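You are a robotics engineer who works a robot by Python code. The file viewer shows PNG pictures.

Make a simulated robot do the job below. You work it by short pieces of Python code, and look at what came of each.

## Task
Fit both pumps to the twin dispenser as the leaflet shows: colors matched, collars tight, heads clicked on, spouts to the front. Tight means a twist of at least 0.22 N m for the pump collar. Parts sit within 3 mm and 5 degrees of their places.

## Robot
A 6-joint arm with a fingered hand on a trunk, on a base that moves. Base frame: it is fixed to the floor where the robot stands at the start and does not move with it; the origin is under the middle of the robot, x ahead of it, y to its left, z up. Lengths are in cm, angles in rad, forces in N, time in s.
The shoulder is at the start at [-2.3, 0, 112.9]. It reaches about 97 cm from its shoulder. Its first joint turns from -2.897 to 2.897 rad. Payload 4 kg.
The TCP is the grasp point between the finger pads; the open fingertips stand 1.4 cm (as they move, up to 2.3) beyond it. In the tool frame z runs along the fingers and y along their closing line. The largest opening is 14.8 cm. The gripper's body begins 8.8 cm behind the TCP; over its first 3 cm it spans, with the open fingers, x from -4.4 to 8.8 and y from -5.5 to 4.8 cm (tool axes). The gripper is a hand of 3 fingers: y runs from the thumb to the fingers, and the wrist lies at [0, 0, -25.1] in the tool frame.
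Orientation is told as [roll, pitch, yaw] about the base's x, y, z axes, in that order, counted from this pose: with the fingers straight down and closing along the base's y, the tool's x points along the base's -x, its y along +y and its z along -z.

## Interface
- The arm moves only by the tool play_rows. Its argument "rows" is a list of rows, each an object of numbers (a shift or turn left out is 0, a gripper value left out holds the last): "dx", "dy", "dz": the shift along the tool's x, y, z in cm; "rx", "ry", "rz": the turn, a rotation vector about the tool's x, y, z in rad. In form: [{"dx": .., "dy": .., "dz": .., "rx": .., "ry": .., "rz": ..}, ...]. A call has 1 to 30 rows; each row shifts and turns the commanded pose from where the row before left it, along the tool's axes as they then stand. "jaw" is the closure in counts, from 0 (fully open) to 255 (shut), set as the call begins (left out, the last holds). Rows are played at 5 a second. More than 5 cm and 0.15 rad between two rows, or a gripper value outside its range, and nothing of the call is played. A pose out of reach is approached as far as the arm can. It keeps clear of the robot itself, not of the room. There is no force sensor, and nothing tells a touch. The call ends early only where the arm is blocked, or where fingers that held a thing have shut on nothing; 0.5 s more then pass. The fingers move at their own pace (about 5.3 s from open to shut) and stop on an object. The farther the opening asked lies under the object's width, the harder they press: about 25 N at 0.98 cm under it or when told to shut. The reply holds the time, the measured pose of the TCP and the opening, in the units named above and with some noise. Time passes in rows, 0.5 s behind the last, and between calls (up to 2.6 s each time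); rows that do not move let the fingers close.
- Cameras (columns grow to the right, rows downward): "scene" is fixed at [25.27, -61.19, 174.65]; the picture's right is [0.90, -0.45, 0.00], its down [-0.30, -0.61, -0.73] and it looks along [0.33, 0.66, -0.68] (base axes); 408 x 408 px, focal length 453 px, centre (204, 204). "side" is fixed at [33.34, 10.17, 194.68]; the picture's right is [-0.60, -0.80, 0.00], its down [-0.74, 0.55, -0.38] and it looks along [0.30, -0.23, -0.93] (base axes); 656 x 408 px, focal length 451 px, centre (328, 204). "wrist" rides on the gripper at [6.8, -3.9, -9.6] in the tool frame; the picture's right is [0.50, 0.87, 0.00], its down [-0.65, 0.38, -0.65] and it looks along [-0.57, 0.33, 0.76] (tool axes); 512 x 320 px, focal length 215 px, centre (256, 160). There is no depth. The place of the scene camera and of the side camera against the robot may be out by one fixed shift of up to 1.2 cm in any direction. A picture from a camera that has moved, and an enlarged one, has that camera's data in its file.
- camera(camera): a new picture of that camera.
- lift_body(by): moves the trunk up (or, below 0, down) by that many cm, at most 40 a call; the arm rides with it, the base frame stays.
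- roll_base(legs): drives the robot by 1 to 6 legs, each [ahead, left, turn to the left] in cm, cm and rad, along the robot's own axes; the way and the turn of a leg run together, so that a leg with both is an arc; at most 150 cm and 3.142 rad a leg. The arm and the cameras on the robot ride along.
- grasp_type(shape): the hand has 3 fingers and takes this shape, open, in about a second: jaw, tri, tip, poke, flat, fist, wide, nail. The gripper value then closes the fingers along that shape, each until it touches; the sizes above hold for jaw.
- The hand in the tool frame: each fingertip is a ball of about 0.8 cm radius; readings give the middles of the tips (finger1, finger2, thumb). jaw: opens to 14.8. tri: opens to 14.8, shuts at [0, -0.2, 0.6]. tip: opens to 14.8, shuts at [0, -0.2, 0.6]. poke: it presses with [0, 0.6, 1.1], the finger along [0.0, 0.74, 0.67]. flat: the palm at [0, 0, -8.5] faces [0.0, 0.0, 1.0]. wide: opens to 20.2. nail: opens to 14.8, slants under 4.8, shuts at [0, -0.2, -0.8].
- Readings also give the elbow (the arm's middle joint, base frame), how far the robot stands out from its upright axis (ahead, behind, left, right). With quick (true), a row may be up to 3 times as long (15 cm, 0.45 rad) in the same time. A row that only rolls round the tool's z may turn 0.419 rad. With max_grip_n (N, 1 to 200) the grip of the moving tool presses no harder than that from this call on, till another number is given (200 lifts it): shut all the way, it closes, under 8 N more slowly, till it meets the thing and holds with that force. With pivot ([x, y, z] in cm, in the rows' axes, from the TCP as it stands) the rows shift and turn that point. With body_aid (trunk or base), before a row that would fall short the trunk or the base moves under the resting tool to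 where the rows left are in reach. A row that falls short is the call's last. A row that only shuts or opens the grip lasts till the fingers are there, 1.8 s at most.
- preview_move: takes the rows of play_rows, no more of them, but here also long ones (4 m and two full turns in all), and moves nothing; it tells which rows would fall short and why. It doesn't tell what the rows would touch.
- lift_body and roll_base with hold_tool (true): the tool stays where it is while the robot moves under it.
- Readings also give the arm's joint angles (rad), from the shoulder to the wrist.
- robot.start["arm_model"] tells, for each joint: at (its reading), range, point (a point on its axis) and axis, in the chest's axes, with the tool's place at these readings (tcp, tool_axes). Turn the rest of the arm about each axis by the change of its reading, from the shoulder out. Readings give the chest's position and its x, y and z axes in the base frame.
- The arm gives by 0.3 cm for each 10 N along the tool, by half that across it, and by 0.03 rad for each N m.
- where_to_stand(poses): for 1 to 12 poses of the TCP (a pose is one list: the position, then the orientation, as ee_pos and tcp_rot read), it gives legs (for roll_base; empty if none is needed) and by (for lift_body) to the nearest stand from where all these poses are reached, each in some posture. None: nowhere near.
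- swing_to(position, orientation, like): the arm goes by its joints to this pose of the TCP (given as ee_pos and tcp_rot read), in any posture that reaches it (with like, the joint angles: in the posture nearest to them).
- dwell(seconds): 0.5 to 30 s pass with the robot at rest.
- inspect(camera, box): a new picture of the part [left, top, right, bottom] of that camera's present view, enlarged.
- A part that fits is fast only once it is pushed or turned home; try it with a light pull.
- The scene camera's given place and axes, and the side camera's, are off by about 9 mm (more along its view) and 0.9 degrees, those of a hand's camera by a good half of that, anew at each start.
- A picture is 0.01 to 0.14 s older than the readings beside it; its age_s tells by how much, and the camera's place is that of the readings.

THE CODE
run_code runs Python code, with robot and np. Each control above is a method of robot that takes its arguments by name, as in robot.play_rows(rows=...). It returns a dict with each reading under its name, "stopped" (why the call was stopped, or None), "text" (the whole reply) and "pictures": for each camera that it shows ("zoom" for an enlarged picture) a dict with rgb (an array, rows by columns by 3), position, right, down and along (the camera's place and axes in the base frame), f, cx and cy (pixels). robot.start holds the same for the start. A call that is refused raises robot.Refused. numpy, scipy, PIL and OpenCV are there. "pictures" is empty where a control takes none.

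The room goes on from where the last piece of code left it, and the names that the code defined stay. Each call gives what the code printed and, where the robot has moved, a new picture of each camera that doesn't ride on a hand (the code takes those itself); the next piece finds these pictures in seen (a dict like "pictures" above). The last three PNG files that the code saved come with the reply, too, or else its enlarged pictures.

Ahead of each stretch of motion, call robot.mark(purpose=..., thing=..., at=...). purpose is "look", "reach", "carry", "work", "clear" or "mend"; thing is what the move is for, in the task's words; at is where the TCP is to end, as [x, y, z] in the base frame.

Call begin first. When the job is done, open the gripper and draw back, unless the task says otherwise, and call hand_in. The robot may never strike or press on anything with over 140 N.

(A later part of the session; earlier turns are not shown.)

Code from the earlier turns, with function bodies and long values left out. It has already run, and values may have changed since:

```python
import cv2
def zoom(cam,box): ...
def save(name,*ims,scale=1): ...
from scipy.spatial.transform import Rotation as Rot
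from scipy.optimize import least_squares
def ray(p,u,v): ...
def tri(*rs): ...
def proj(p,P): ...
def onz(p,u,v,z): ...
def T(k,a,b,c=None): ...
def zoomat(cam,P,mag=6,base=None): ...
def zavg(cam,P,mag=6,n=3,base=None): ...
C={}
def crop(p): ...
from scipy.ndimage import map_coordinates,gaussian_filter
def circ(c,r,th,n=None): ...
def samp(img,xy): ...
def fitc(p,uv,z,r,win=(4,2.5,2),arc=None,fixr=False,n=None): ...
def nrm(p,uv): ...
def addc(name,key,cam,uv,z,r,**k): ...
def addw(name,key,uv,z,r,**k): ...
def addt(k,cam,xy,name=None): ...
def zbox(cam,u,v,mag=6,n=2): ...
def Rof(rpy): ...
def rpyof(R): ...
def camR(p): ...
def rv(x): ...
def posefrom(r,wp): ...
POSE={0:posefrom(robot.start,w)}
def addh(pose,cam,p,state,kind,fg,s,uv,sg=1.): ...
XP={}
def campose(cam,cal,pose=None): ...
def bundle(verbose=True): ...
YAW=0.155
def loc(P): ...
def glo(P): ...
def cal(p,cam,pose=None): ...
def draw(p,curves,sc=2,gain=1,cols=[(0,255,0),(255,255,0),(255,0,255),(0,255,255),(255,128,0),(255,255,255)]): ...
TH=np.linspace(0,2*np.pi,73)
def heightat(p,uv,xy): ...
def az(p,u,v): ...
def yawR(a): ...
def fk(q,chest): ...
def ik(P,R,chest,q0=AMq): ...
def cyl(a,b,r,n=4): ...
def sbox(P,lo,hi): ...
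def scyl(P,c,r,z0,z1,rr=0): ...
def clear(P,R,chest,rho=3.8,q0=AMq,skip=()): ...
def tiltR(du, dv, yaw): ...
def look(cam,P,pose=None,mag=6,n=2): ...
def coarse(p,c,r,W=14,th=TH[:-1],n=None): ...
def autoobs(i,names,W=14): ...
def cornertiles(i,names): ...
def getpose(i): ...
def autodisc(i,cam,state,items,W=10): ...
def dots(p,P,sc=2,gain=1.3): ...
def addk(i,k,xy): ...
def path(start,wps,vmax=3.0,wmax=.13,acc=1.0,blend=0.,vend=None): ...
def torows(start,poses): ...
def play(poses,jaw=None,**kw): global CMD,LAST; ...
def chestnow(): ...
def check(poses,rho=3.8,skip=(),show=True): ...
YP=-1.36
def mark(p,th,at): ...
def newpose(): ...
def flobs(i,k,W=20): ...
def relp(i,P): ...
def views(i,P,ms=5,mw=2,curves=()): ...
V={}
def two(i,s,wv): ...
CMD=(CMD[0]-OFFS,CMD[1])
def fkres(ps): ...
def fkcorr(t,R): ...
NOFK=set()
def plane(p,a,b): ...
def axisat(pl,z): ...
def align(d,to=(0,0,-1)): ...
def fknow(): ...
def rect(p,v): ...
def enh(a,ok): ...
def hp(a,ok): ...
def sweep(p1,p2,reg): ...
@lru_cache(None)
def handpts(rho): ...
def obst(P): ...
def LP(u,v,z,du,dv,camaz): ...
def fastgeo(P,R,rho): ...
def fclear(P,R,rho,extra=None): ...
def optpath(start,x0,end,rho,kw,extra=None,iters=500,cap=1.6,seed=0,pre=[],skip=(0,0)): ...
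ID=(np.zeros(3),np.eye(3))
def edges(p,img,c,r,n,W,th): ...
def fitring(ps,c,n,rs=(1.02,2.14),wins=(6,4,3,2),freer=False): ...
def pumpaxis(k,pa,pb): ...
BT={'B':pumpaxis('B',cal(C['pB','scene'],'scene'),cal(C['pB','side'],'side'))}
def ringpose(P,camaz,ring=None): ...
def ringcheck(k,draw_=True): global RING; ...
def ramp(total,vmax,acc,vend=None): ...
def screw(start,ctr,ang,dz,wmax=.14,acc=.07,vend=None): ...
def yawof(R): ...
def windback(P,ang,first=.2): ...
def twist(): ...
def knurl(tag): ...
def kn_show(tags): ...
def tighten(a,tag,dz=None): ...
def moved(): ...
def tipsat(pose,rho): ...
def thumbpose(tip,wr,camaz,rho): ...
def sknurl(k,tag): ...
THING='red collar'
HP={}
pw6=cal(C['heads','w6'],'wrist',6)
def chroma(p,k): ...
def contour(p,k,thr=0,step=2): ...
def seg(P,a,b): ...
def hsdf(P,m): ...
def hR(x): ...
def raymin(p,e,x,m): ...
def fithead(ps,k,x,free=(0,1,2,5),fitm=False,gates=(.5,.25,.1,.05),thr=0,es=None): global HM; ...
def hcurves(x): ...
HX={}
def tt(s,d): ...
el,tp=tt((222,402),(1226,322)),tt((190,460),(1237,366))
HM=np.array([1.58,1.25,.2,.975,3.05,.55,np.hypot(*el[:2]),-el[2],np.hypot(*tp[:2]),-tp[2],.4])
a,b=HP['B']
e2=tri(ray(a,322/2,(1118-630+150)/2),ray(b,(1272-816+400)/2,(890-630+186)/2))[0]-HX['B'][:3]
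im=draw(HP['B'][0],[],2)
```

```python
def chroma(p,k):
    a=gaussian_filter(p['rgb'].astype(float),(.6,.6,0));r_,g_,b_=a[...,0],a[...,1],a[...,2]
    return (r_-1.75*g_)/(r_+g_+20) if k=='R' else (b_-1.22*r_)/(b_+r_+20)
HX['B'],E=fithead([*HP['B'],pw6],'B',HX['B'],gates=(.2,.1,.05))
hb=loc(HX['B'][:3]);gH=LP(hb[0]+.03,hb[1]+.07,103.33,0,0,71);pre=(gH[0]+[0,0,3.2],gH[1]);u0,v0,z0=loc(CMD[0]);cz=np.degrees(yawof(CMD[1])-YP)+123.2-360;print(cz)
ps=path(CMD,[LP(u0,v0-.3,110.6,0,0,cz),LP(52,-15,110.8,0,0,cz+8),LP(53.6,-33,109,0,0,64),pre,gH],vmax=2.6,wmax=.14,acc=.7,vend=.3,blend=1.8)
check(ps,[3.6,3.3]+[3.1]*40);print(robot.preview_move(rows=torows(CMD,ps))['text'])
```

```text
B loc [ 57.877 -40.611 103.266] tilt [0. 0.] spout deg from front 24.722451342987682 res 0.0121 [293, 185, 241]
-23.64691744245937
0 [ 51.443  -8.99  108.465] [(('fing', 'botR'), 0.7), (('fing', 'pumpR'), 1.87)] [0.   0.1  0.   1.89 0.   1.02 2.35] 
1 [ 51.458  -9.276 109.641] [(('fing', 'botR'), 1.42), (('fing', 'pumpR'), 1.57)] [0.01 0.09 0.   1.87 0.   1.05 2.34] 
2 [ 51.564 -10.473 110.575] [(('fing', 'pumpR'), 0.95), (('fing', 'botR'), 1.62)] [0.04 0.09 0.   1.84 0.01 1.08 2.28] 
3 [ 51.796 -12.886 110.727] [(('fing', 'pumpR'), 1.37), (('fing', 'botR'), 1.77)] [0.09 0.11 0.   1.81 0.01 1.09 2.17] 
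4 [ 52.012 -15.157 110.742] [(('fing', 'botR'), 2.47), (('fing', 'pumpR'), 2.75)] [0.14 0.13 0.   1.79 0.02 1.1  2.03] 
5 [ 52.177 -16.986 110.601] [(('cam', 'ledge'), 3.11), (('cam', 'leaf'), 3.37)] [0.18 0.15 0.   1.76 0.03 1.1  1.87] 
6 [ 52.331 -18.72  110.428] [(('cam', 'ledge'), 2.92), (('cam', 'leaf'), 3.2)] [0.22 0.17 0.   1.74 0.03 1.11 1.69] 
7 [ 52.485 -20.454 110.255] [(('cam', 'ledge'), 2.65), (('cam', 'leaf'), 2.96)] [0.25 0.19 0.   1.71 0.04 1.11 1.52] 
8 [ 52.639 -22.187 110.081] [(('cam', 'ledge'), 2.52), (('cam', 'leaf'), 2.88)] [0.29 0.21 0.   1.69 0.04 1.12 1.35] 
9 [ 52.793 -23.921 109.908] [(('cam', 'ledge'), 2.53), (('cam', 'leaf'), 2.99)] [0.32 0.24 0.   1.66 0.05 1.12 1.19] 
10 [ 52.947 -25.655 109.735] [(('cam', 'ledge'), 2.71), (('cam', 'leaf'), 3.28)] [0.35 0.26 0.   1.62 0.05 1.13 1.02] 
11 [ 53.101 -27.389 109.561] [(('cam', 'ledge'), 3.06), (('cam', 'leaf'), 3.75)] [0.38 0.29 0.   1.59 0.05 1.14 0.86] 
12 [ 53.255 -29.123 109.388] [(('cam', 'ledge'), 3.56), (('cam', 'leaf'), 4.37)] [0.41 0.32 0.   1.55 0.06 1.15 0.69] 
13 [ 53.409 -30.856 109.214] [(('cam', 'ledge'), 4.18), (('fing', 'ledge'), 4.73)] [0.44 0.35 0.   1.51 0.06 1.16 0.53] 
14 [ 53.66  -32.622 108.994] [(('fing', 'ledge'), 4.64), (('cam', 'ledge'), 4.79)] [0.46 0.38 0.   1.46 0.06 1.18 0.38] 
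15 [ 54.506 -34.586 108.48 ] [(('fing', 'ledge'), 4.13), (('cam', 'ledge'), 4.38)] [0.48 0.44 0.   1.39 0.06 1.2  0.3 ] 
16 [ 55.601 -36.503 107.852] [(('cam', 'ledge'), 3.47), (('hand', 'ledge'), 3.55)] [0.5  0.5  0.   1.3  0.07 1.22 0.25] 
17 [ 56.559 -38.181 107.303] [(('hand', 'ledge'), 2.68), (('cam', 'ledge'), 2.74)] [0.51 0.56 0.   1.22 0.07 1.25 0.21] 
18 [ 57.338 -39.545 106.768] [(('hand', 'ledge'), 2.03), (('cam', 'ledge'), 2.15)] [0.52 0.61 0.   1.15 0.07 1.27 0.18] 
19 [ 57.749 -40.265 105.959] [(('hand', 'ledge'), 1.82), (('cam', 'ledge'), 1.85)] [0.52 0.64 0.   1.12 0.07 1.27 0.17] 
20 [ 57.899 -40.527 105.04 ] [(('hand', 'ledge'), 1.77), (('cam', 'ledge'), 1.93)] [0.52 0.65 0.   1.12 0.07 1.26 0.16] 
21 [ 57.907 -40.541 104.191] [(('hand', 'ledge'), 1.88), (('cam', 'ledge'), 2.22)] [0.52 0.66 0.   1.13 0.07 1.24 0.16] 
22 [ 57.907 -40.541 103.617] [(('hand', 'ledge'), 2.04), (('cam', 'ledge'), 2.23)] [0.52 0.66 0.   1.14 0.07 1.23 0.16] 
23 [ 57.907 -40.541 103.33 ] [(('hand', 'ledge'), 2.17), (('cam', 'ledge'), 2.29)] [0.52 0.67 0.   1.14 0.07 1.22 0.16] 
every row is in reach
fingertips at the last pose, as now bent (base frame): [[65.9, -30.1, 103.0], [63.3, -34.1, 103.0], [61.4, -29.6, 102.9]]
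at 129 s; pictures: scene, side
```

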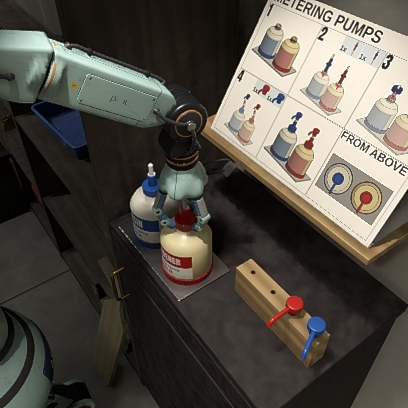

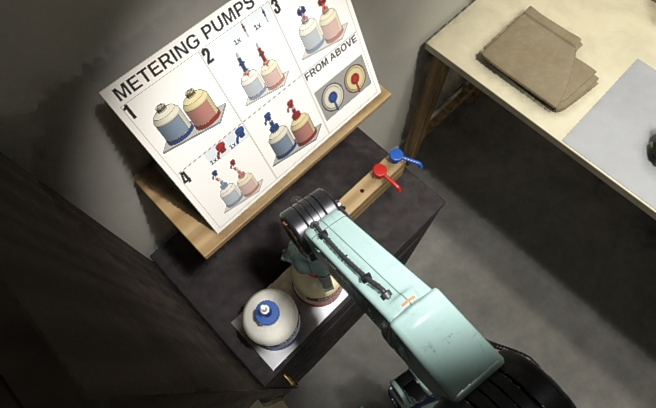

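```python
assert check(ps,3.5,show=False)>.5
mark('clear','red collar',CMD[0]+[0,0,3])
play([CMD],jaw=162);print('twist after release',twist());sknurl('R','s3');kn_show(['s2','s3'])
mark('reach','blue head',gH[0])
play(ps);i=newpose();POSE[i]=((POSE[i][0]+fknow()[0])/2,POSE[i][1]);print(POSE[i][0]-HX['B'][:3])
pw=look('wrist',[0,0,0.3],ID,mag=2,n=3);t_,R_=getpose(i)
def wview(i,mag=2): 
    t_,R_=getpose(i);return look('wrist',t_+R_@[0,0,.5],i,mag=mag,n=3)
x,E=fithead([wview(i)],'B',HX['B'],free=(0,1,5),gates=(.3,.15,.06));print('head rel TCP',x[:3]-t_)
views(i,t_,mw=1.8,curves=hcurves(HX['B']))
for k in'BR':
    nk=XP['neck'+k];C['c'+k,'scene']=look('scene',nk+[0,0,3],n=3);C['c'+k,'side']=look('side',nk+[0,0,3],n=3);BT[k]=pumpaxis(k,C['c'+k,'scene'],C['c'+k,'side'])
    c2,n2=fitring([C['c'+k,'scene'],C['c'+k,'side']],nk+[0,0,.78],[0,0,1]);print(k,'collar',c2-nk,n2)
save('c.png',*[crop(C['c'+k,cam]) for k in'BR' for cam in('scene','side')])
```

```text
t 129.8 stopped None pos [52.07, -1.09, 107.96] err [-0.133 -0.22   0.161] rot err [-0.001 -0.004  0.001] w 5.48 
  tips [[2.99, 1.73, 0.65], [-2.98, 1.79, 0.62], [-0.04, -3.5, 0.63]] q [0.003, 0.106, 0.0, 1.904, 0.0, 0.998, 2.347] chest [5.48, -0.95, 113.29]
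twist after release 0.0022283969885707688
t 135.0 stopped None pos [63.5, -31.59, 103.54] err [ 0.029 -0.475  0.21 ] rot err [-0.002 -0.002 -0.003] w 5.48 
  tips [[3.1, 1.68, 0.54], [-2.98, 1.79, 0.62], [-0.04, -3.5, 0.63]] q [0.525, 0.668, 0.0, 1.14, 0.068, 1.218, 0.157] chest [5.49, -0.95, 113.29]
pose 26 [ 63.455 -31.482 103.547] -cmd [-0.016 -0.367  0.217] [-0.001 -0.004 -0.003]
[ 0.006 -0.302  0.261]
B loc [ 57.808 -40.665 103.266] tilt [0. 0.] spout deg from front 24.059877376897447 res 0.0107 [183]
head rel TCP [-0.066  0.238 -0.261]
barrel top (array([ 50.355,  11.767, 110.97 ]), [0.06, 0.06]) [ 0.109 -0.061  3.671]
ring [ 50.25   11.828 107.985   0.079  -0.014   0.179] 0.7263785723344409 456
B collar [ 0.004 -0.001  0.686] [ 0.079 -0.014  0.997]
barrel top (array([ 52.282,  -0.976, 110.997]), [0.0, 0.0]) [0.059 0.054 3.696]
ring [ 52.216  -1.024 108.057   0.021   0.033   0.149] 0.42175413757591634 449
R collar [-0.007  0.006  0.757] [0.021 0.033 0.999]
at 135 s; pictures: scene, side, b.png, a.png, c.png
```

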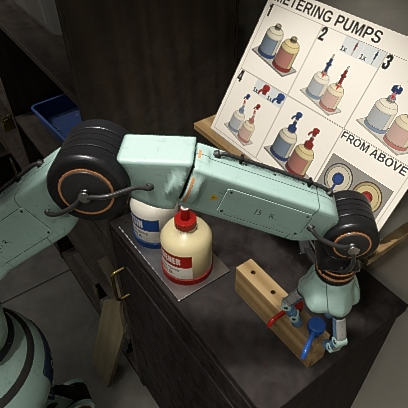

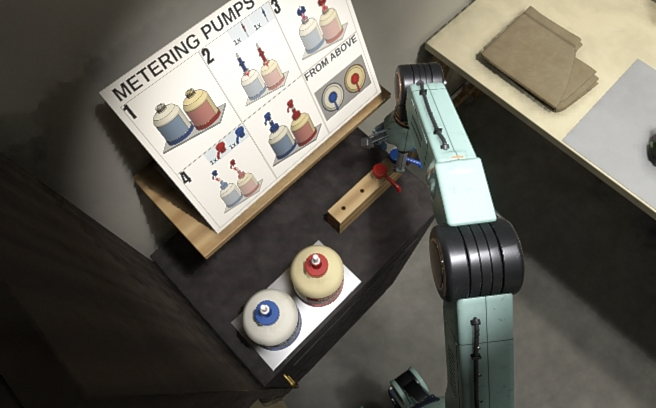

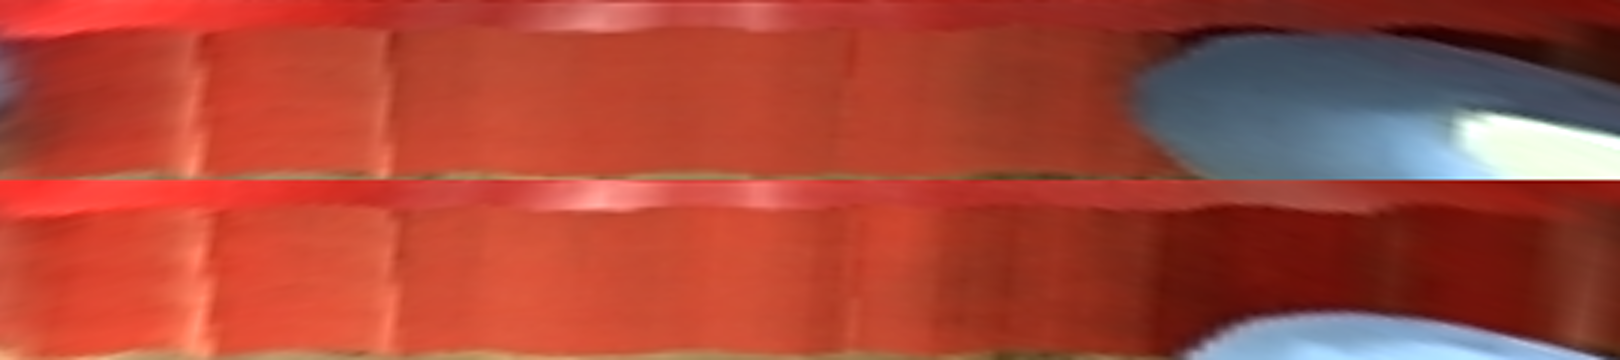

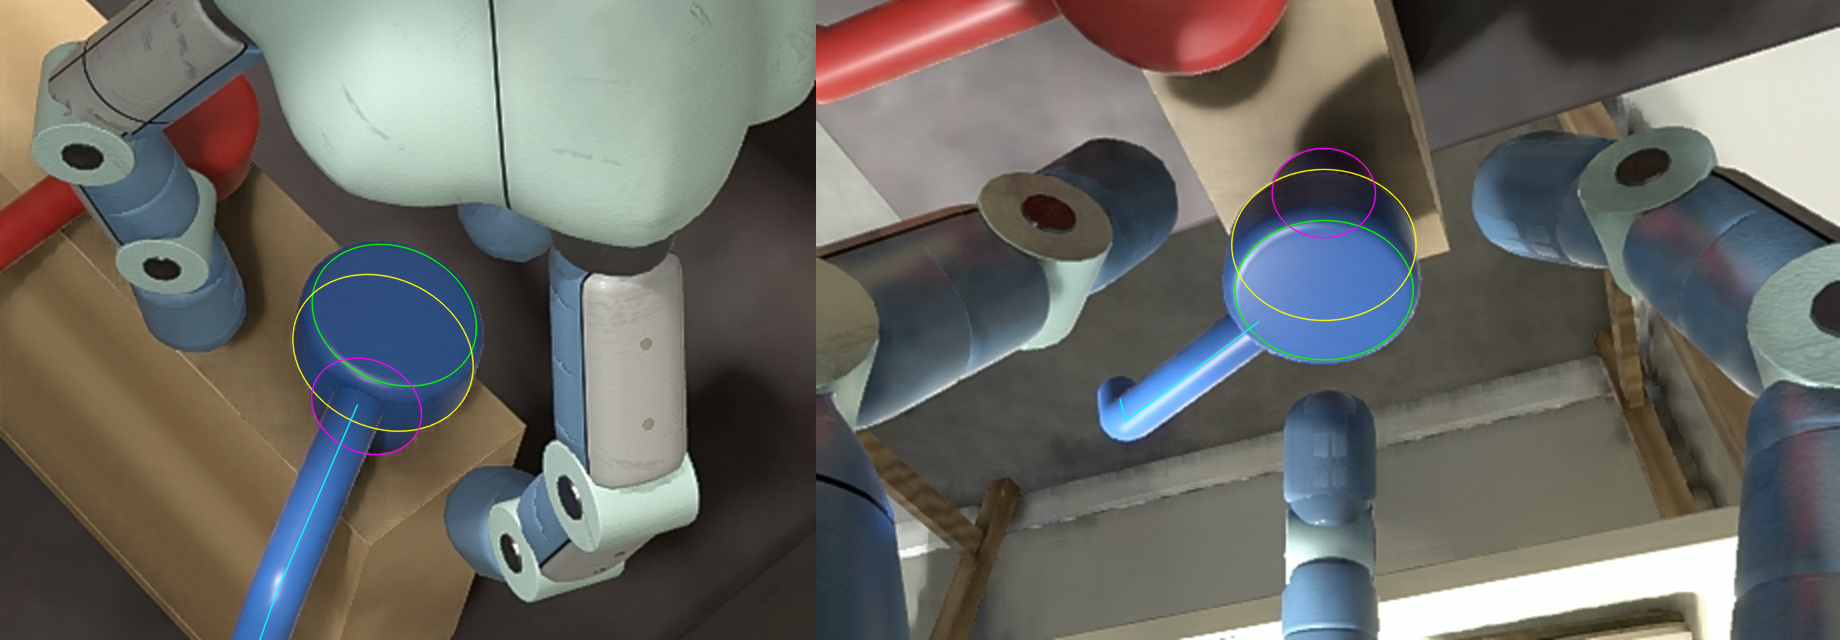

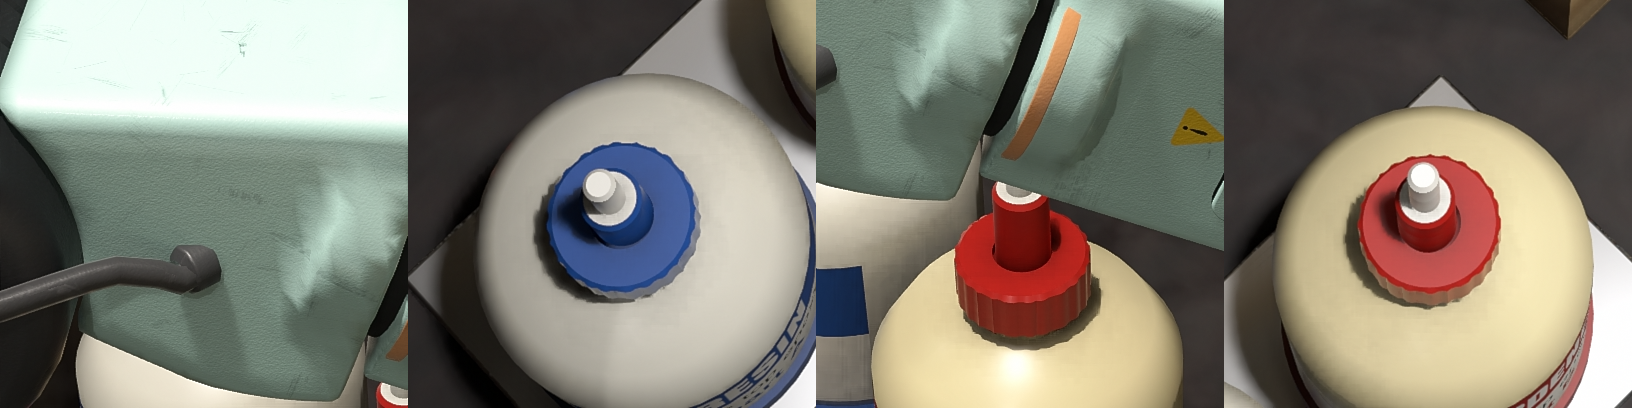

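```python
ST={}
for k in 'BR':
    p=C['c'+k,'side'];c0=XP['neck'+k]+[0.05,0,6.3];o=fitc(p,coarse(p,c0,.38,5),c0[2],.38,win=(2,1.5));c1=XP['neck'+k]+[0.05,0,3.7];d=proj(p,c1-[0,0,1])-proj(p,c1);a_=np.degrees(np.arctan2(-d[1],d[0]))
    o1=fitc(p,coarse(p,c1,.81,6),c1[2],.81,arc=[(a_-115,a_+115)]);ST[k]=o['c'];BT[k]=o1['c'];print(k,o['c']-XP['neck'+k],o['r'],o1['c']-XP['neck'+k])
g2=(CMD[0]+[-.05,.17,-.2],CMD[1]);mark('reach','blue head',g2[0])
play([g2]*6,jaw=255,max_grip_n=12)
i=newpose();NOFK.add(i);POSE[i]=((POSE[i][0]+fknow()[0])/2,POSE[i][1]);t_,R_=getpose(i)
a=look('scene',t_+[-1,-1,-1],n=3);x,E=fithead([wview(i),a],'B',HX['B'],free=range(6),gates=(.3,.15,.06));print('head rel TCP',x[:3]-t_)
views(i,t_,mw=1.8,curves=hcurves(x));
```

```text
B [ 0.039 -0.05   6.3  ] 0.3637414802049863 [ 0.038 -0.052  3.7  ]
R [0.076 0.021 6.3  ] 0.391044973245791 [0.056 0.054 3.7  ]
t 136.7 stopped None pos [63.51, -31.22, 103.12] err [ 0.089 -0.275 -0.01 ] rot err [-0.002 -0.002 -0.003] w 2.87 
  tips [[1.95, 0.96, 0.41], [-1.64, 0.99, 0.63], [-0.01, -2.2, 0.49]] q [0.522, 0.667, 0.0, 1.15, 0.068, 1.21, 0.161] chest [5.49, -0.95, 113.29]
pose 27 [ 63.49  -31.262 103.128] -cmd [ 0.069 -0.317 -0.002] [-0.001 -0.003 -0.003]
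B loc [ 57.841 -40.626 103.313] tilt [ 0.011 -0.02 ] spout deg from front 24.592848872748135 res 0.0083 [132, 232]
head rel TCP [-0.043  0.067  0.139]
at 137 s; pictures: scene, side, a.png
```

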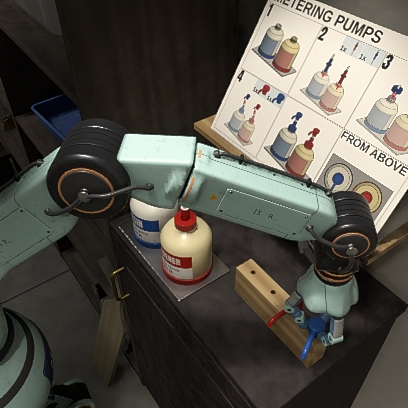

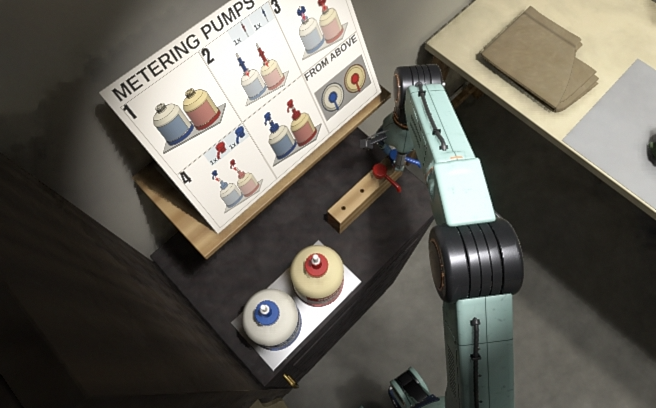

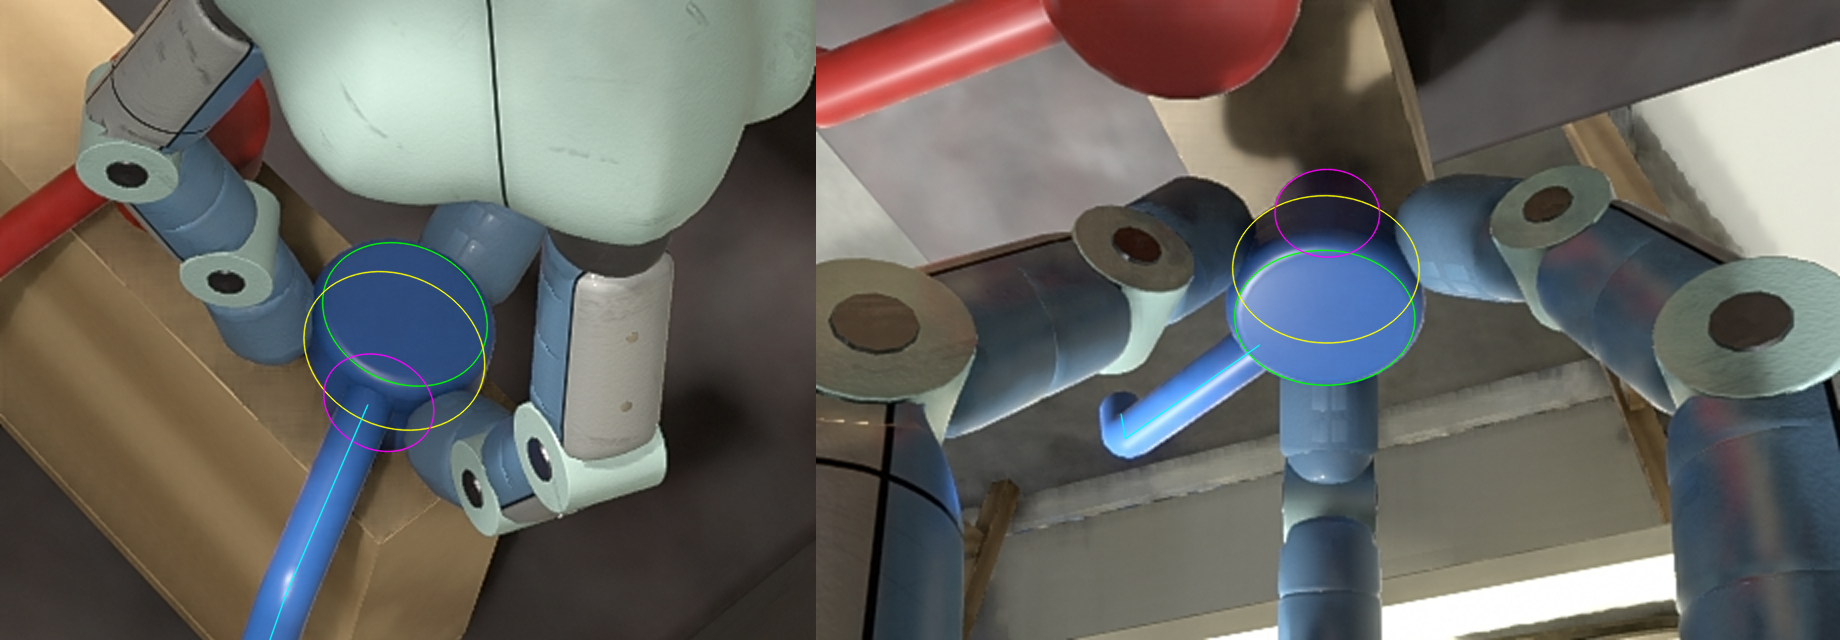

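```python
def intool(i,x): t_,R_=getpose(i);return R_.T@(x[:3]-t_),R_.T@hR(x)
def xfrom(t,R):
    D=align([0,0,1],R[:,2]);w_=Rot.from_matrix(D).as_rotvec();M=D.T@R;return np.r_[t,w_[:2],np.arctan2(M[1,0],M[0,0])]
def xworld(i,h): t_,R_=getpose(i);return xfrom(t_+R_@h[0],R_@h[1])
FRONT=np.arctan2(*(XP['plFL']-XP['plFR'])[[1,0]])+np.pi/2;print(np.degrees(FRONT-YAW),np.degrees(np.arctan2(*(XP['neckB']-XP['neckR'])[[1,0]])+np.pi/2-YAW))
def headpose(P,h): R=rv([0,0,FRONT])@h[1].T;return np.asarray(P)-R@h[0],R
HT=intool(i,x)
e=headpose(ST['B']+[0.02,.1,3.03+1.3],HT)
ps=path(CMD,[(CMD[0]+[0,0,4.2],CMD[1]),LP(54,-30,113,0,0,64),LP(52,-14,118.6,0,0,55),e],vmax=2.6,wmax=.13,acc=.5,vend=.35,blend=1.8)
wc=check(ps,2.3,show=False);print(len(ps),wc);assert wc>1
mark('carry','blue head',e[0]-[0,0,2.9])
play(ps,max_grip_n=22);i=newpose();POSE[i]=((POSE[i][0]+fknow()[0])/2,POSE[i][1]);t_,R_=getpose(i)
a=look('scene',t_+[-1.5,0,-2.5],n=4);b=wview(i,1.7);x,E=fithead([b,a],'B',xworld(i,HT),free=range(6),gates=(.25,.12,.06,.04));print(intool(i,x)[0]-HT[0])
cv=hcurves(x)+[circ(ST['B'],.38,TH),circ(XP['neckB']+[0,0,.77],2.14,TH)];V[i]=(a,b)
save('a.png',draw(a,cv,2,1.3),draw(b,cv,2,1.3))
```

```text
179.88310938534923 179.8575146813622
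26 1.62
t 142.3 stopped None pos [50.34, 11.65, 117.98] err [ 0.027 -0.15   0.19 ] rot err [ 0.003 -0.002  0.002] w 2.98 
  tips [[1.83, 0.98, 0.43], [-1.74, 1.03, 0.48], [-0.01, -2.07, 0.49]] q [-0.323, 0.045, 0.0, 1.691, -0.038, 1.302, 1.464] chest [5.48, -0.95, 113.29]
pose 28 [ 50.305  11.675 117.964] -cmd [-0.008 -0.125  0.173] [ 0.003 -0.003  0.001]
B loc [ 51.543   3.807 118.09 ] tilt [-0.032  0.026] spout deg from front -0.8426122666621154 res 0.0119 [87, 173]
[0.019 0.057 0.004]
at 142 s; pictures: scene, side, a.png
```

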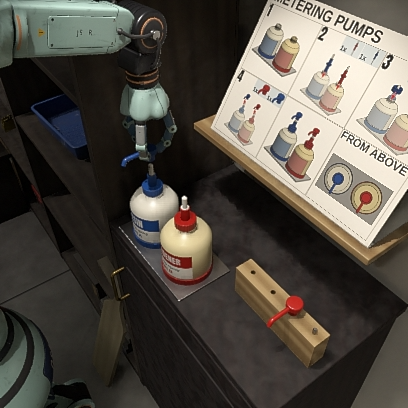

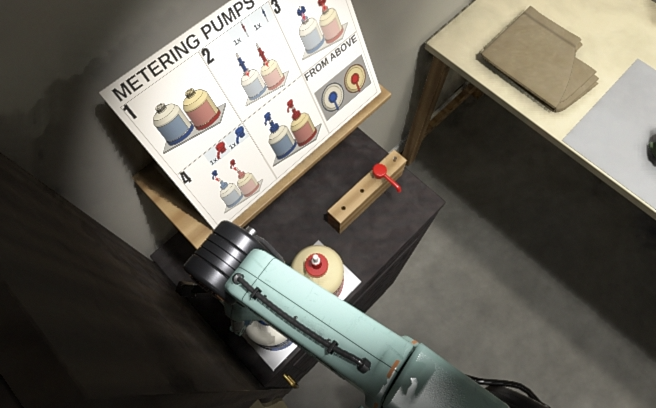

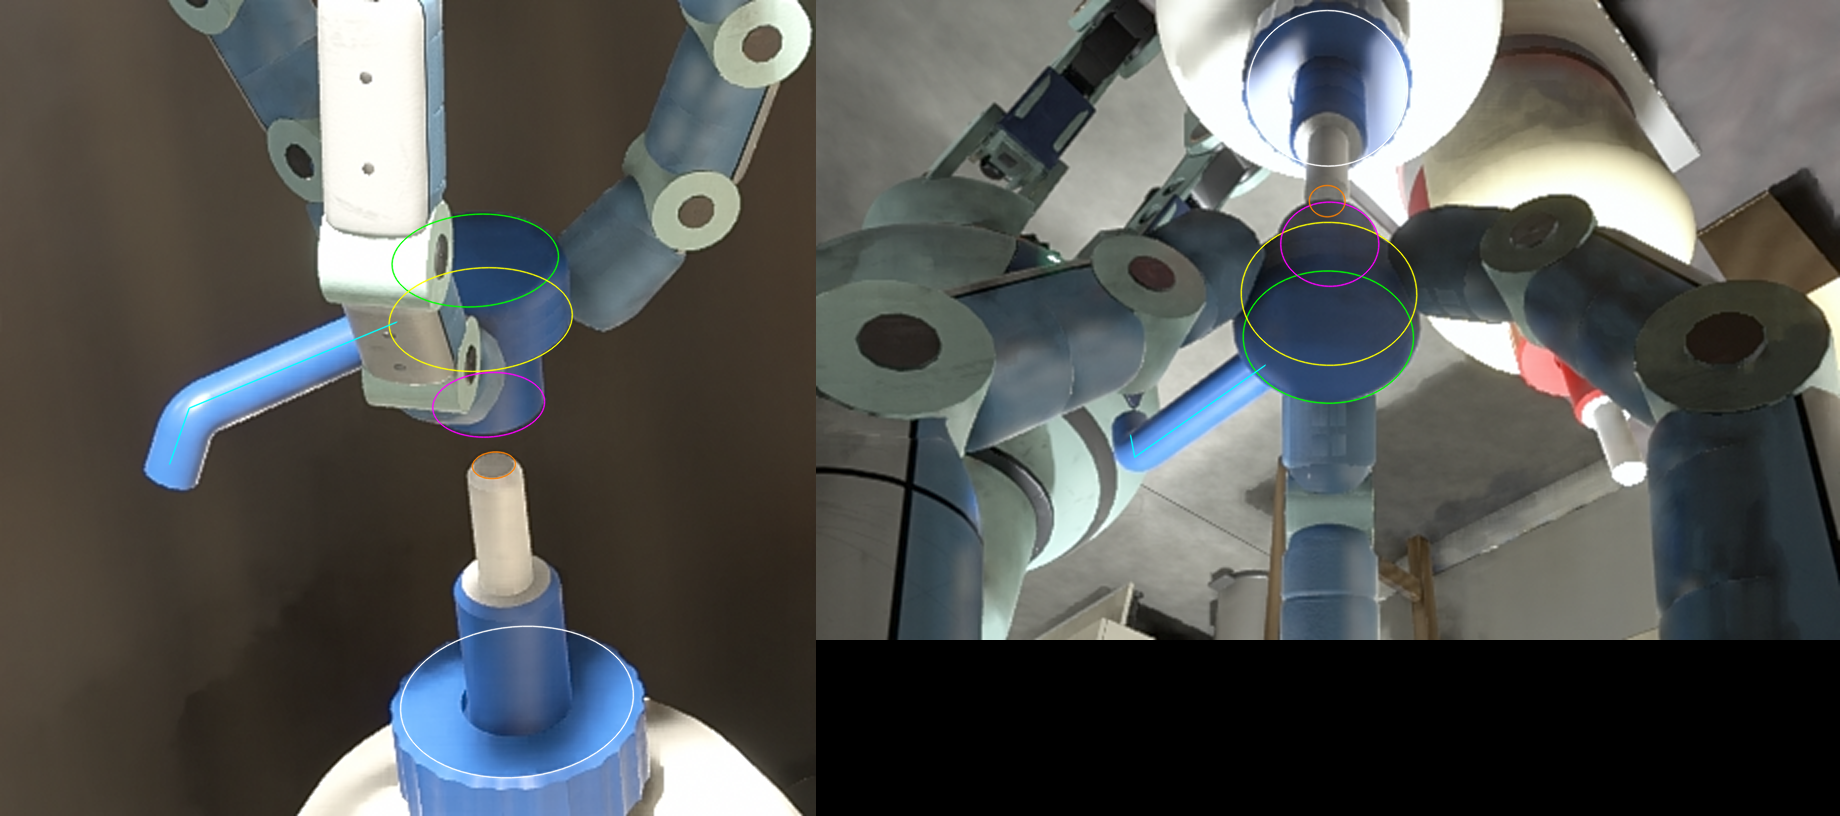

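```python
b2=look('wrist',t_+[0,0,-1.5],28,mag=3.6,n=6);b3=look('wrist',ST['B']+[0,0,0],28,mag=6,n=4)
pg=look('scene',HX['B'][:3]-[0,0,2.5],n=3)
save('a.png',draw(b2,[],3,1.9));save('b.png',draw(a,[],4,1.4)[330:1250,240:1250],draw(pg,[circ(HX['B'][:3]-[0,0,3.03-h],.5,TH) for h in(0,1.)],4)[400:1200,550:1100]))
```

```text
Traceback (most recent call last):
  File "code72", line 3
    save('a.png',draw(b2,[],3,1.9));save('b.png',draw(a,[],4,1.4)[330:1250,240:1250],draw(pg,[circ(HX['B'][:3]-[0,0,3.03-h],.5,TH) for h in(0,1.)],4)[400:1200,550:1100]))
                                                                                                                                                                         ^
SyntaxError: unmatched ')'
at 142 s; pictures: none, as the robot has not moved
```

```python
b2=look('wrist',t_+[0,0,-1.5],28,mag=3.6,n=6)
pg=look('scene',HX['B'][:3]-[0,0,2.5],n=3)
save('a.png',draw(b2,[],3,1.9))
cv=[circ(HX['B'][:3]-[0,0,3.03-h],.5,TH) for h in(0,1.)]
save('b.png',draw(a,[],4,1.4)[330:1250,240:1250],draw(pg,cv,4)[400:1200,550:1100])
```

```text
at 142 s; pictures: a.png, b.png
```

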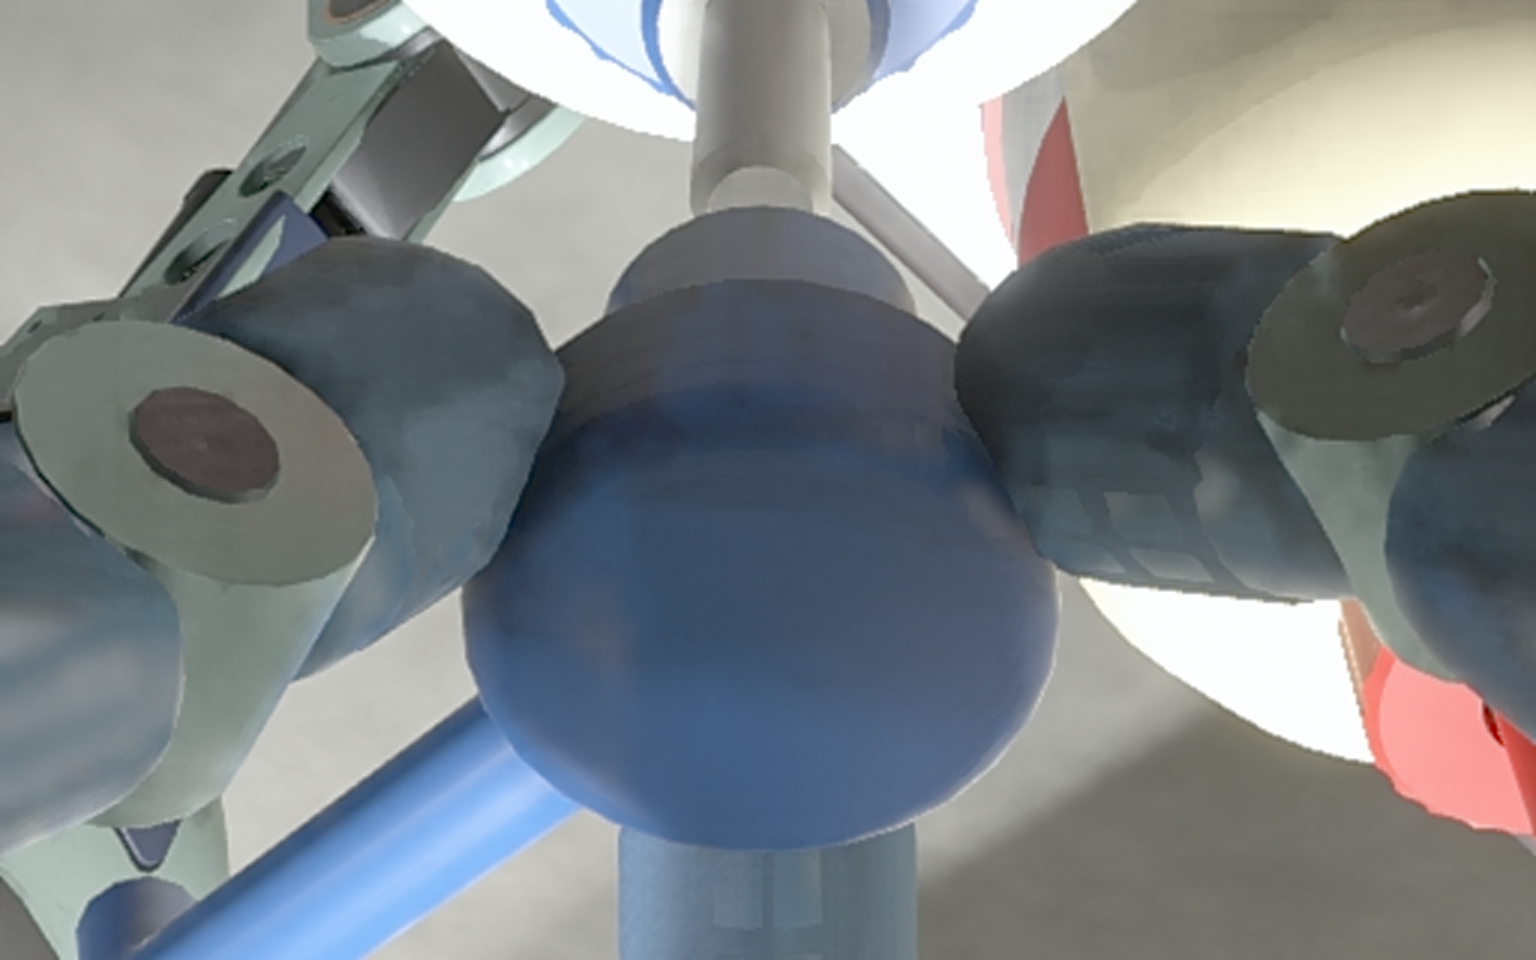

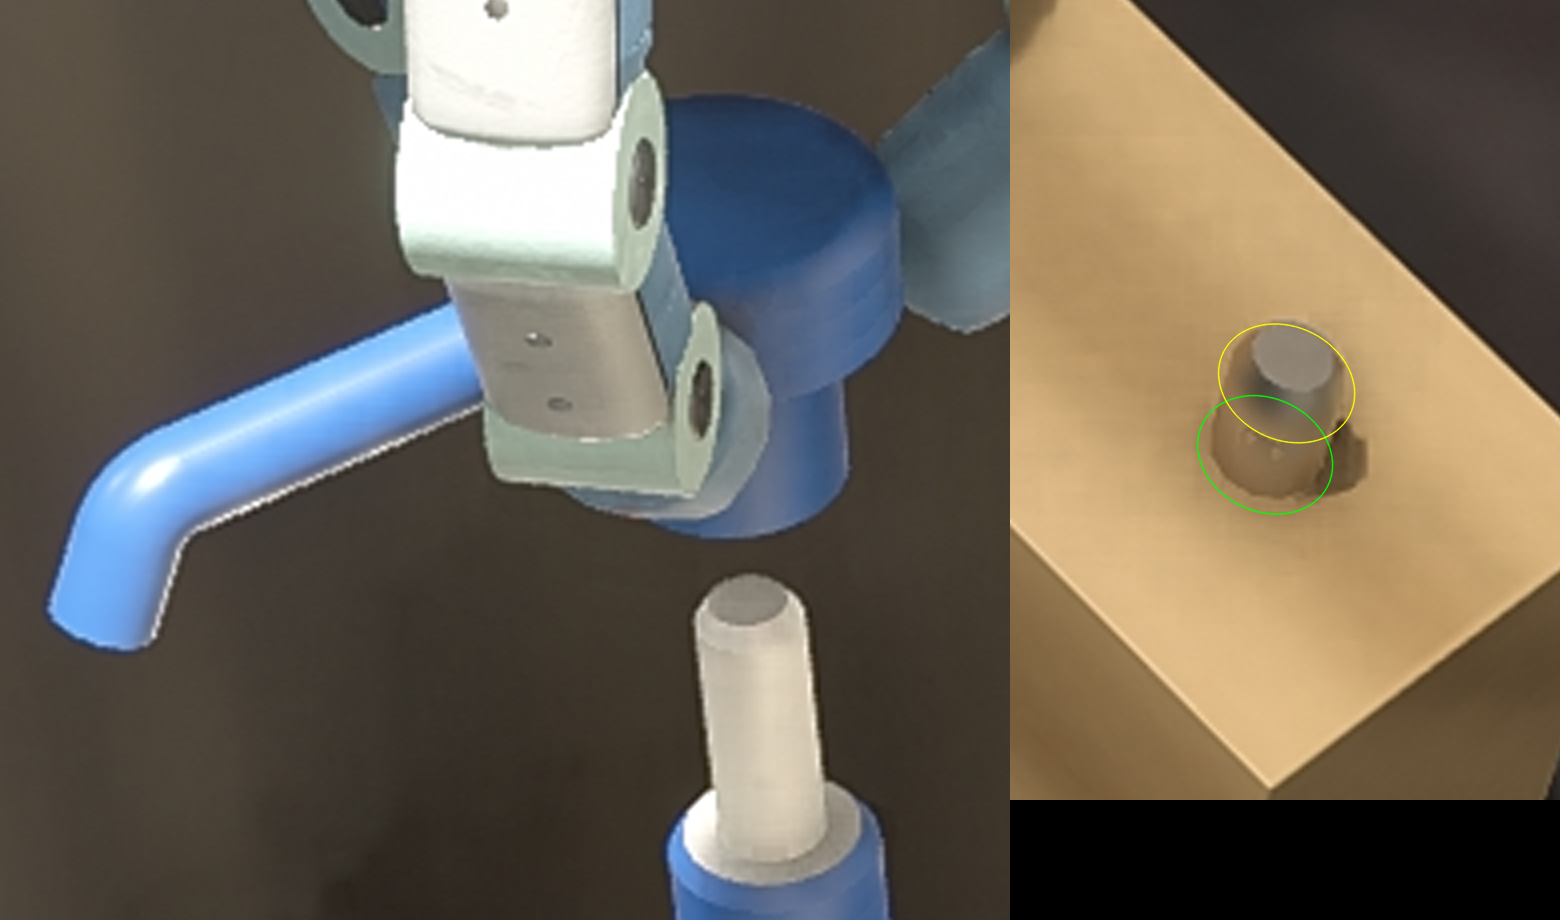

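```python
ew=np.array([(622,275),(650,245),(690,219),(730,209),(770,207),(810,212),(850,230),(885,258),(908,292),(464,600),(468,660),(600,817),(660,838),(760,850),(850,842),(940,804),(1000,752),(1040,690),(1058,620),(570,342),(595,324),(935,327),(470,702),(400,748),(300,822),(200,900),(570,816),(500,866),(400,940)])/3
es=(np.array([(690,96),(740,95),(790,104),(835,124),(870,157),(899,240),(903,295),(890,340),(862,366),(844,400),(849,460),(835,497),(805,521),(770,533),(725,538),(680,534),(440,304),(350,345),(250,391),(170,425),(470,413),(350,465),(230,517)])+[240,330])/4
def snap(p,e,x,W=2.):
    img=gaussian_filter(np.sqrt(p['rgb'].astype(float)),(.6,.6,0));f0=raymin(p,e,x,HM);nn=np.stack([raymin(p,e+[.5,0],x,HM)-f0,raymin(p,e+[0,.5],x,HM)-f0],1);nn/=np.linalg.norm(nn,axis=1)[:,None]+1e-12
    s=np.arange(-W,W+.01,.1);xy=e[:,None]+s[None,:,None]*nn[:,None];g=np.linalg.norm(samp(img,xy+.7*nn[:,None])-samp(img,xy-.7*nn[:,None]),axis=-1);return e+s[g.argmax(1)][:,None]*nn
o=fitc(b2,proj(b2,ST['B']),ST['B'][2],.38,fixr=True,arc=[(20,160)]);print('stem in wrist',o['c']-ST['B'],o['res'])
o2=fitc(a,proj(a,ST['B']),ST['B'][2],.38,fixr=True,win=(2,1.5));print('stem in scene',o2['c']-ST['B'],o2['res'])
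b2s=dict(b2);b2s['position']=b2['position']-(o['c']-ST['B'])
x2,E=fithead([b2s,a],'B',x,free=range(6),gates=(.3,.15),es=[snap(b2,ew,x),snap(a,es,x)])
print('top',x2[:3]-ST['B'],'socket',x2[:3]+hR(x2)@[0,0,-HM[4]]-ST['B'])
save('a.png',draw(b2s,hcurves(x2),2,1.9),draw(a,hcurves(x2),3,1.4)[250:890,180:950])
```

```text
stem in wrist [-0.02  -0.017  0.   ] 0.21591798126138917
stem in scene [-0.01   0.012  0.   ] 0.44315363668943686
B loc [ 51.549   3.855 118.046] tilt [-0.015  0.02 ] spout deg from front 0.04051323255910688 res 0.0124 [29, 23]
top [ 0.051 -0.012  4.447] socket [-0.009 -0.057  1.422]
at 142 s; pictures: a.png
```

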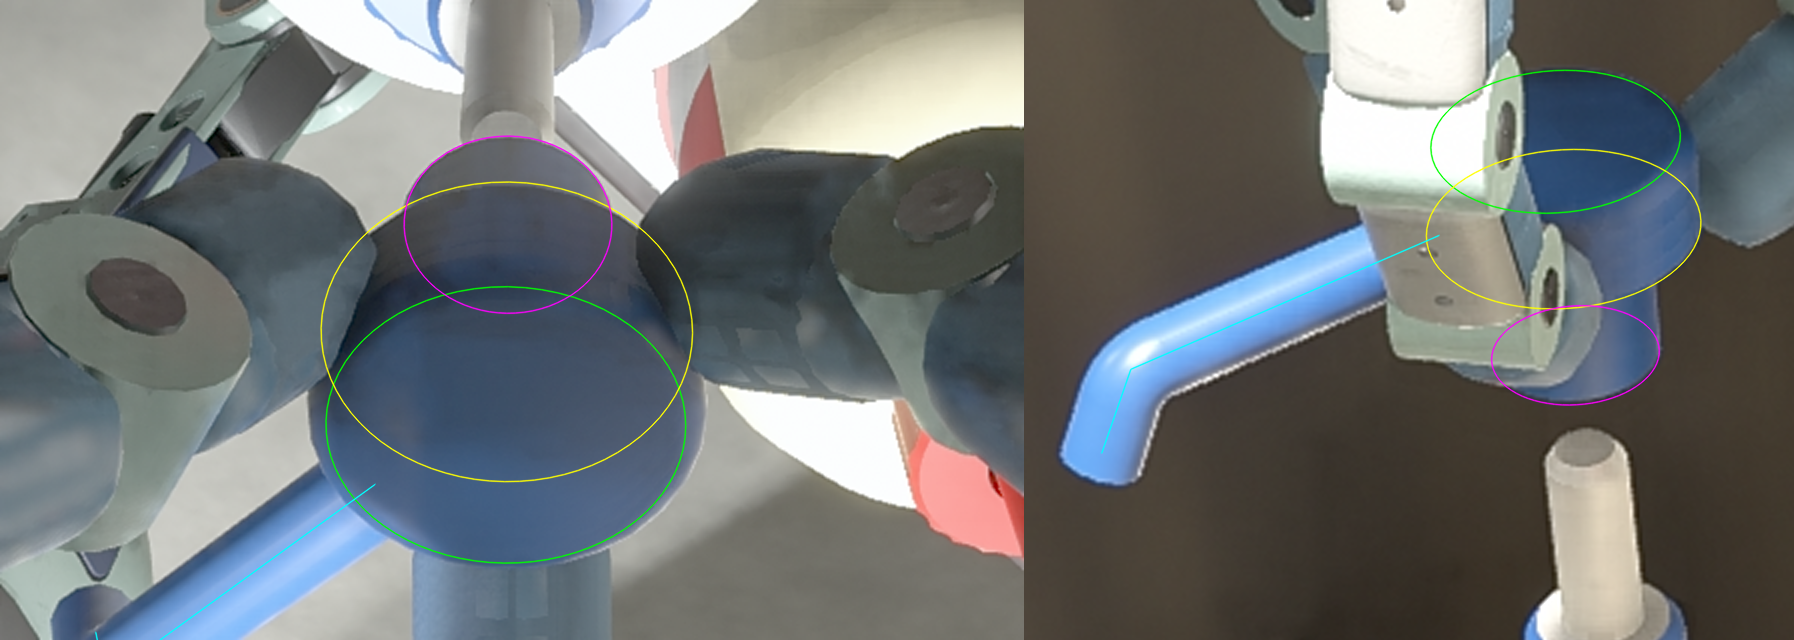

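```python
HT=(getpose(28)[1].T@(x2[:3]+(o['c']-ST['B'])-getpose(28)[0]),getpose(28)[1].T@hR(x2))
s=CMD;Rn=rv(-.9*np.r_[x2[3:5],0])@s[1];d=np.r_[-(x2[:2]-ST['B'][:2]),0]
Z0={'B':s[0][2]-1.42}   # commanded z at which the socket meets the stem's top
ps=path(CMD,[(s[0]+d+[0,0,-.9],Rn),(s[0]+d+[0,0,-1.42-1.1],Rn)],vmax=.4,acc=.3,vend=.15)
mark('carry','blue head',ps[-1][0]);play(ps)
def headcheck(k):
    i=newpose();NOFK.add(i);POSE[i]=((POSE[i][0]+fknow()[0])/2,POSE[i][1]);print('fk-cmd',fknow()[0]-CMD[0])
    a=look('scene',ST[k]+[-1.5,0,-.5],n=4);b=wview(i,1.8);x0=xworld(i,HT);x=np.r_[ST[k][:2],x0[2],0,0,x0[5]]
    x,E=fithead([a],k,x,free=(2,5),gates=(.3,.15,.06,.04));print('engaged',ST[k][2]-(x[2]-HM[4]),'by hand pose',ST[k][2]-(x0[2]-HM[4]),'commanded',Z0[k]-CMD[0][2])
    cv=hcurves(x)+[circ(BT[k],.81,TH)];V[i]=(a,b);save('a.png',draw(a,cv,2,1.3)[88:728],draw(b,cv,2,1.3));return x
headcheck('B');
```

```text
t 144.2 stopped None pos [50.24, 11.72, 115.58] err [-0.022 -0.092  0.31 ] rot err [-0.001  0.002  0.   ] w 2.97 
  tips [[1.79, 0.99, 0.46], [-1.74, 1.03, 0.48], [-0.01, -2.07, 0.49]] q [-0.316, 0.047, 0.0, 1.758, -0.031, 1.216, 1.457] chest [5.45, -0.95, 113.29]
pose 29 [ 50.227  11.689 115.623] -cmd [-0.034 -0.123  0.353] [0.001 0.002 0.001]
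fk-cmd [ 0.034 -0.137  0.3  ]
B loc [ 51.501   3.874 115.75 ] tilt [0. 0.] spout deg from front -2.0282614426097894 res 0.0167 [146]
engaged 0.8751269592980861 by hand pose 0.9369156179047877 commanded 1.099999999999966
at 144 s; pictures: scene, side, a.png
```

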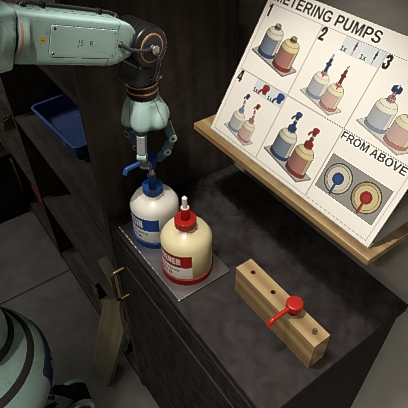

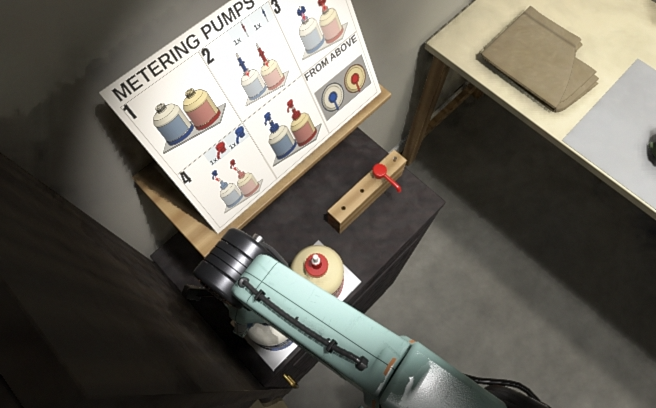

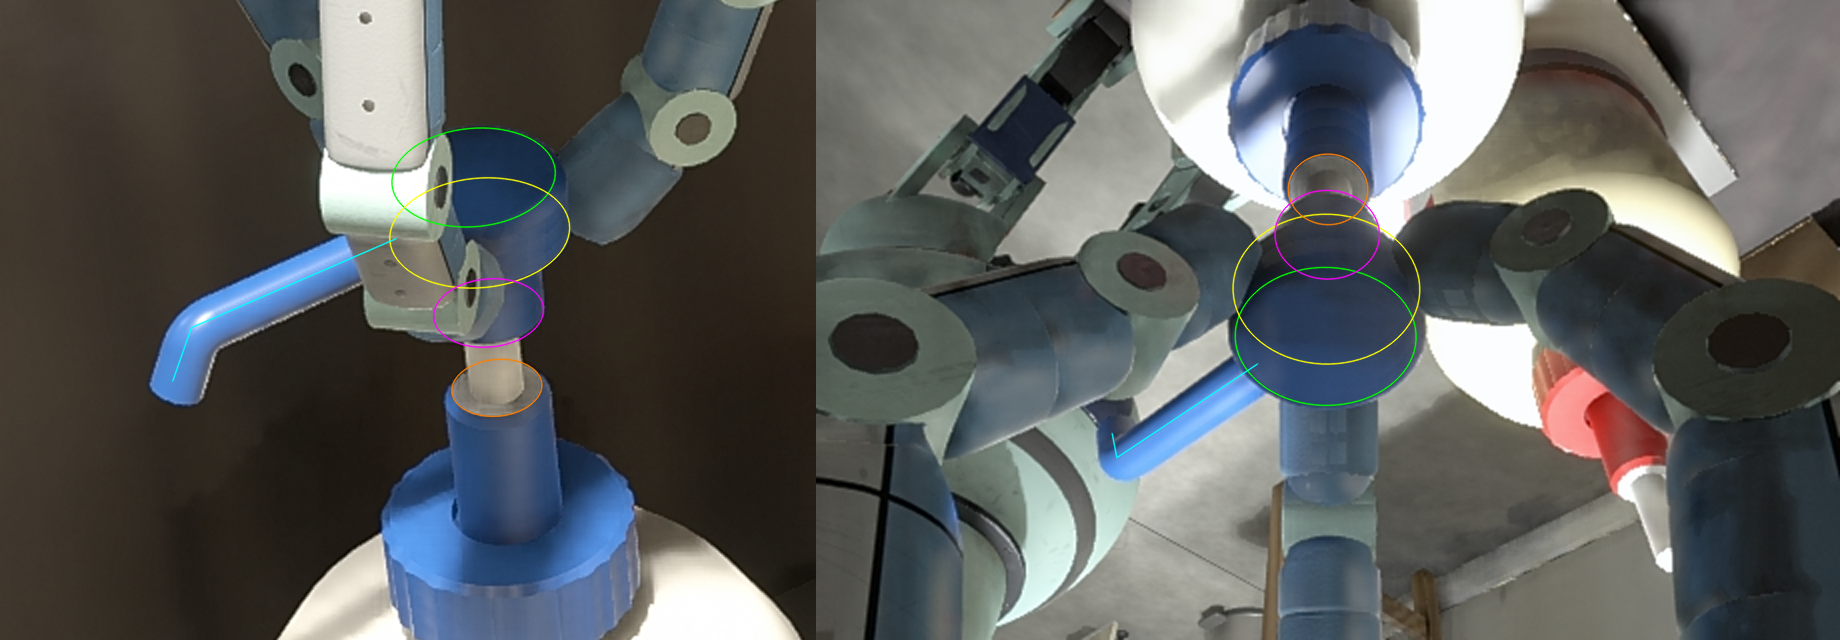

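```python
def push(dz,v=.2):
    ps=path(CMD,[(CMD[0]+[0,0,dz],CMD[1])],vmax=v,acc=v,vend=v*.6);mark('work',THING,ps[-1][0]);play(ps)
THING='blue head'
push(-.8);headcheck('B');
```

```text
t 145.4 stopped None pos [50.18, 11.65, 115.0] err [-0.082 -0.162  0.53 ] rot err [ 0.002 -0.004  0.   ] w 3.03 
  tips [[1.79, 0.99, 0.46], [-1.74, 1.03, 0.48], [0.03, -2.0, 0.44]] q [-0.316, 0.047, 0.0, 1.773, -0.03, 1.194, 1.457] chest [5.43, -0.96, 113.29]
pose 30 [ 50.212  11.67  115.02 ] -cmd [-0.05  -0.142  0.55 ] [ 0.002 -0.004  0.001]
fk-cmd [ 0.061 -0.077  0.596]
B loc [ 51.501   3.874 115.226] tilt [0. 0.] spout deg from front -1.912160996710952 res 0.0112 [145]
engaged 1.3991531956571066 by hand pose 1.4897811074931724 commanded 1.8999999999999204
at 145 s; pictures: scene, side, a.png
```

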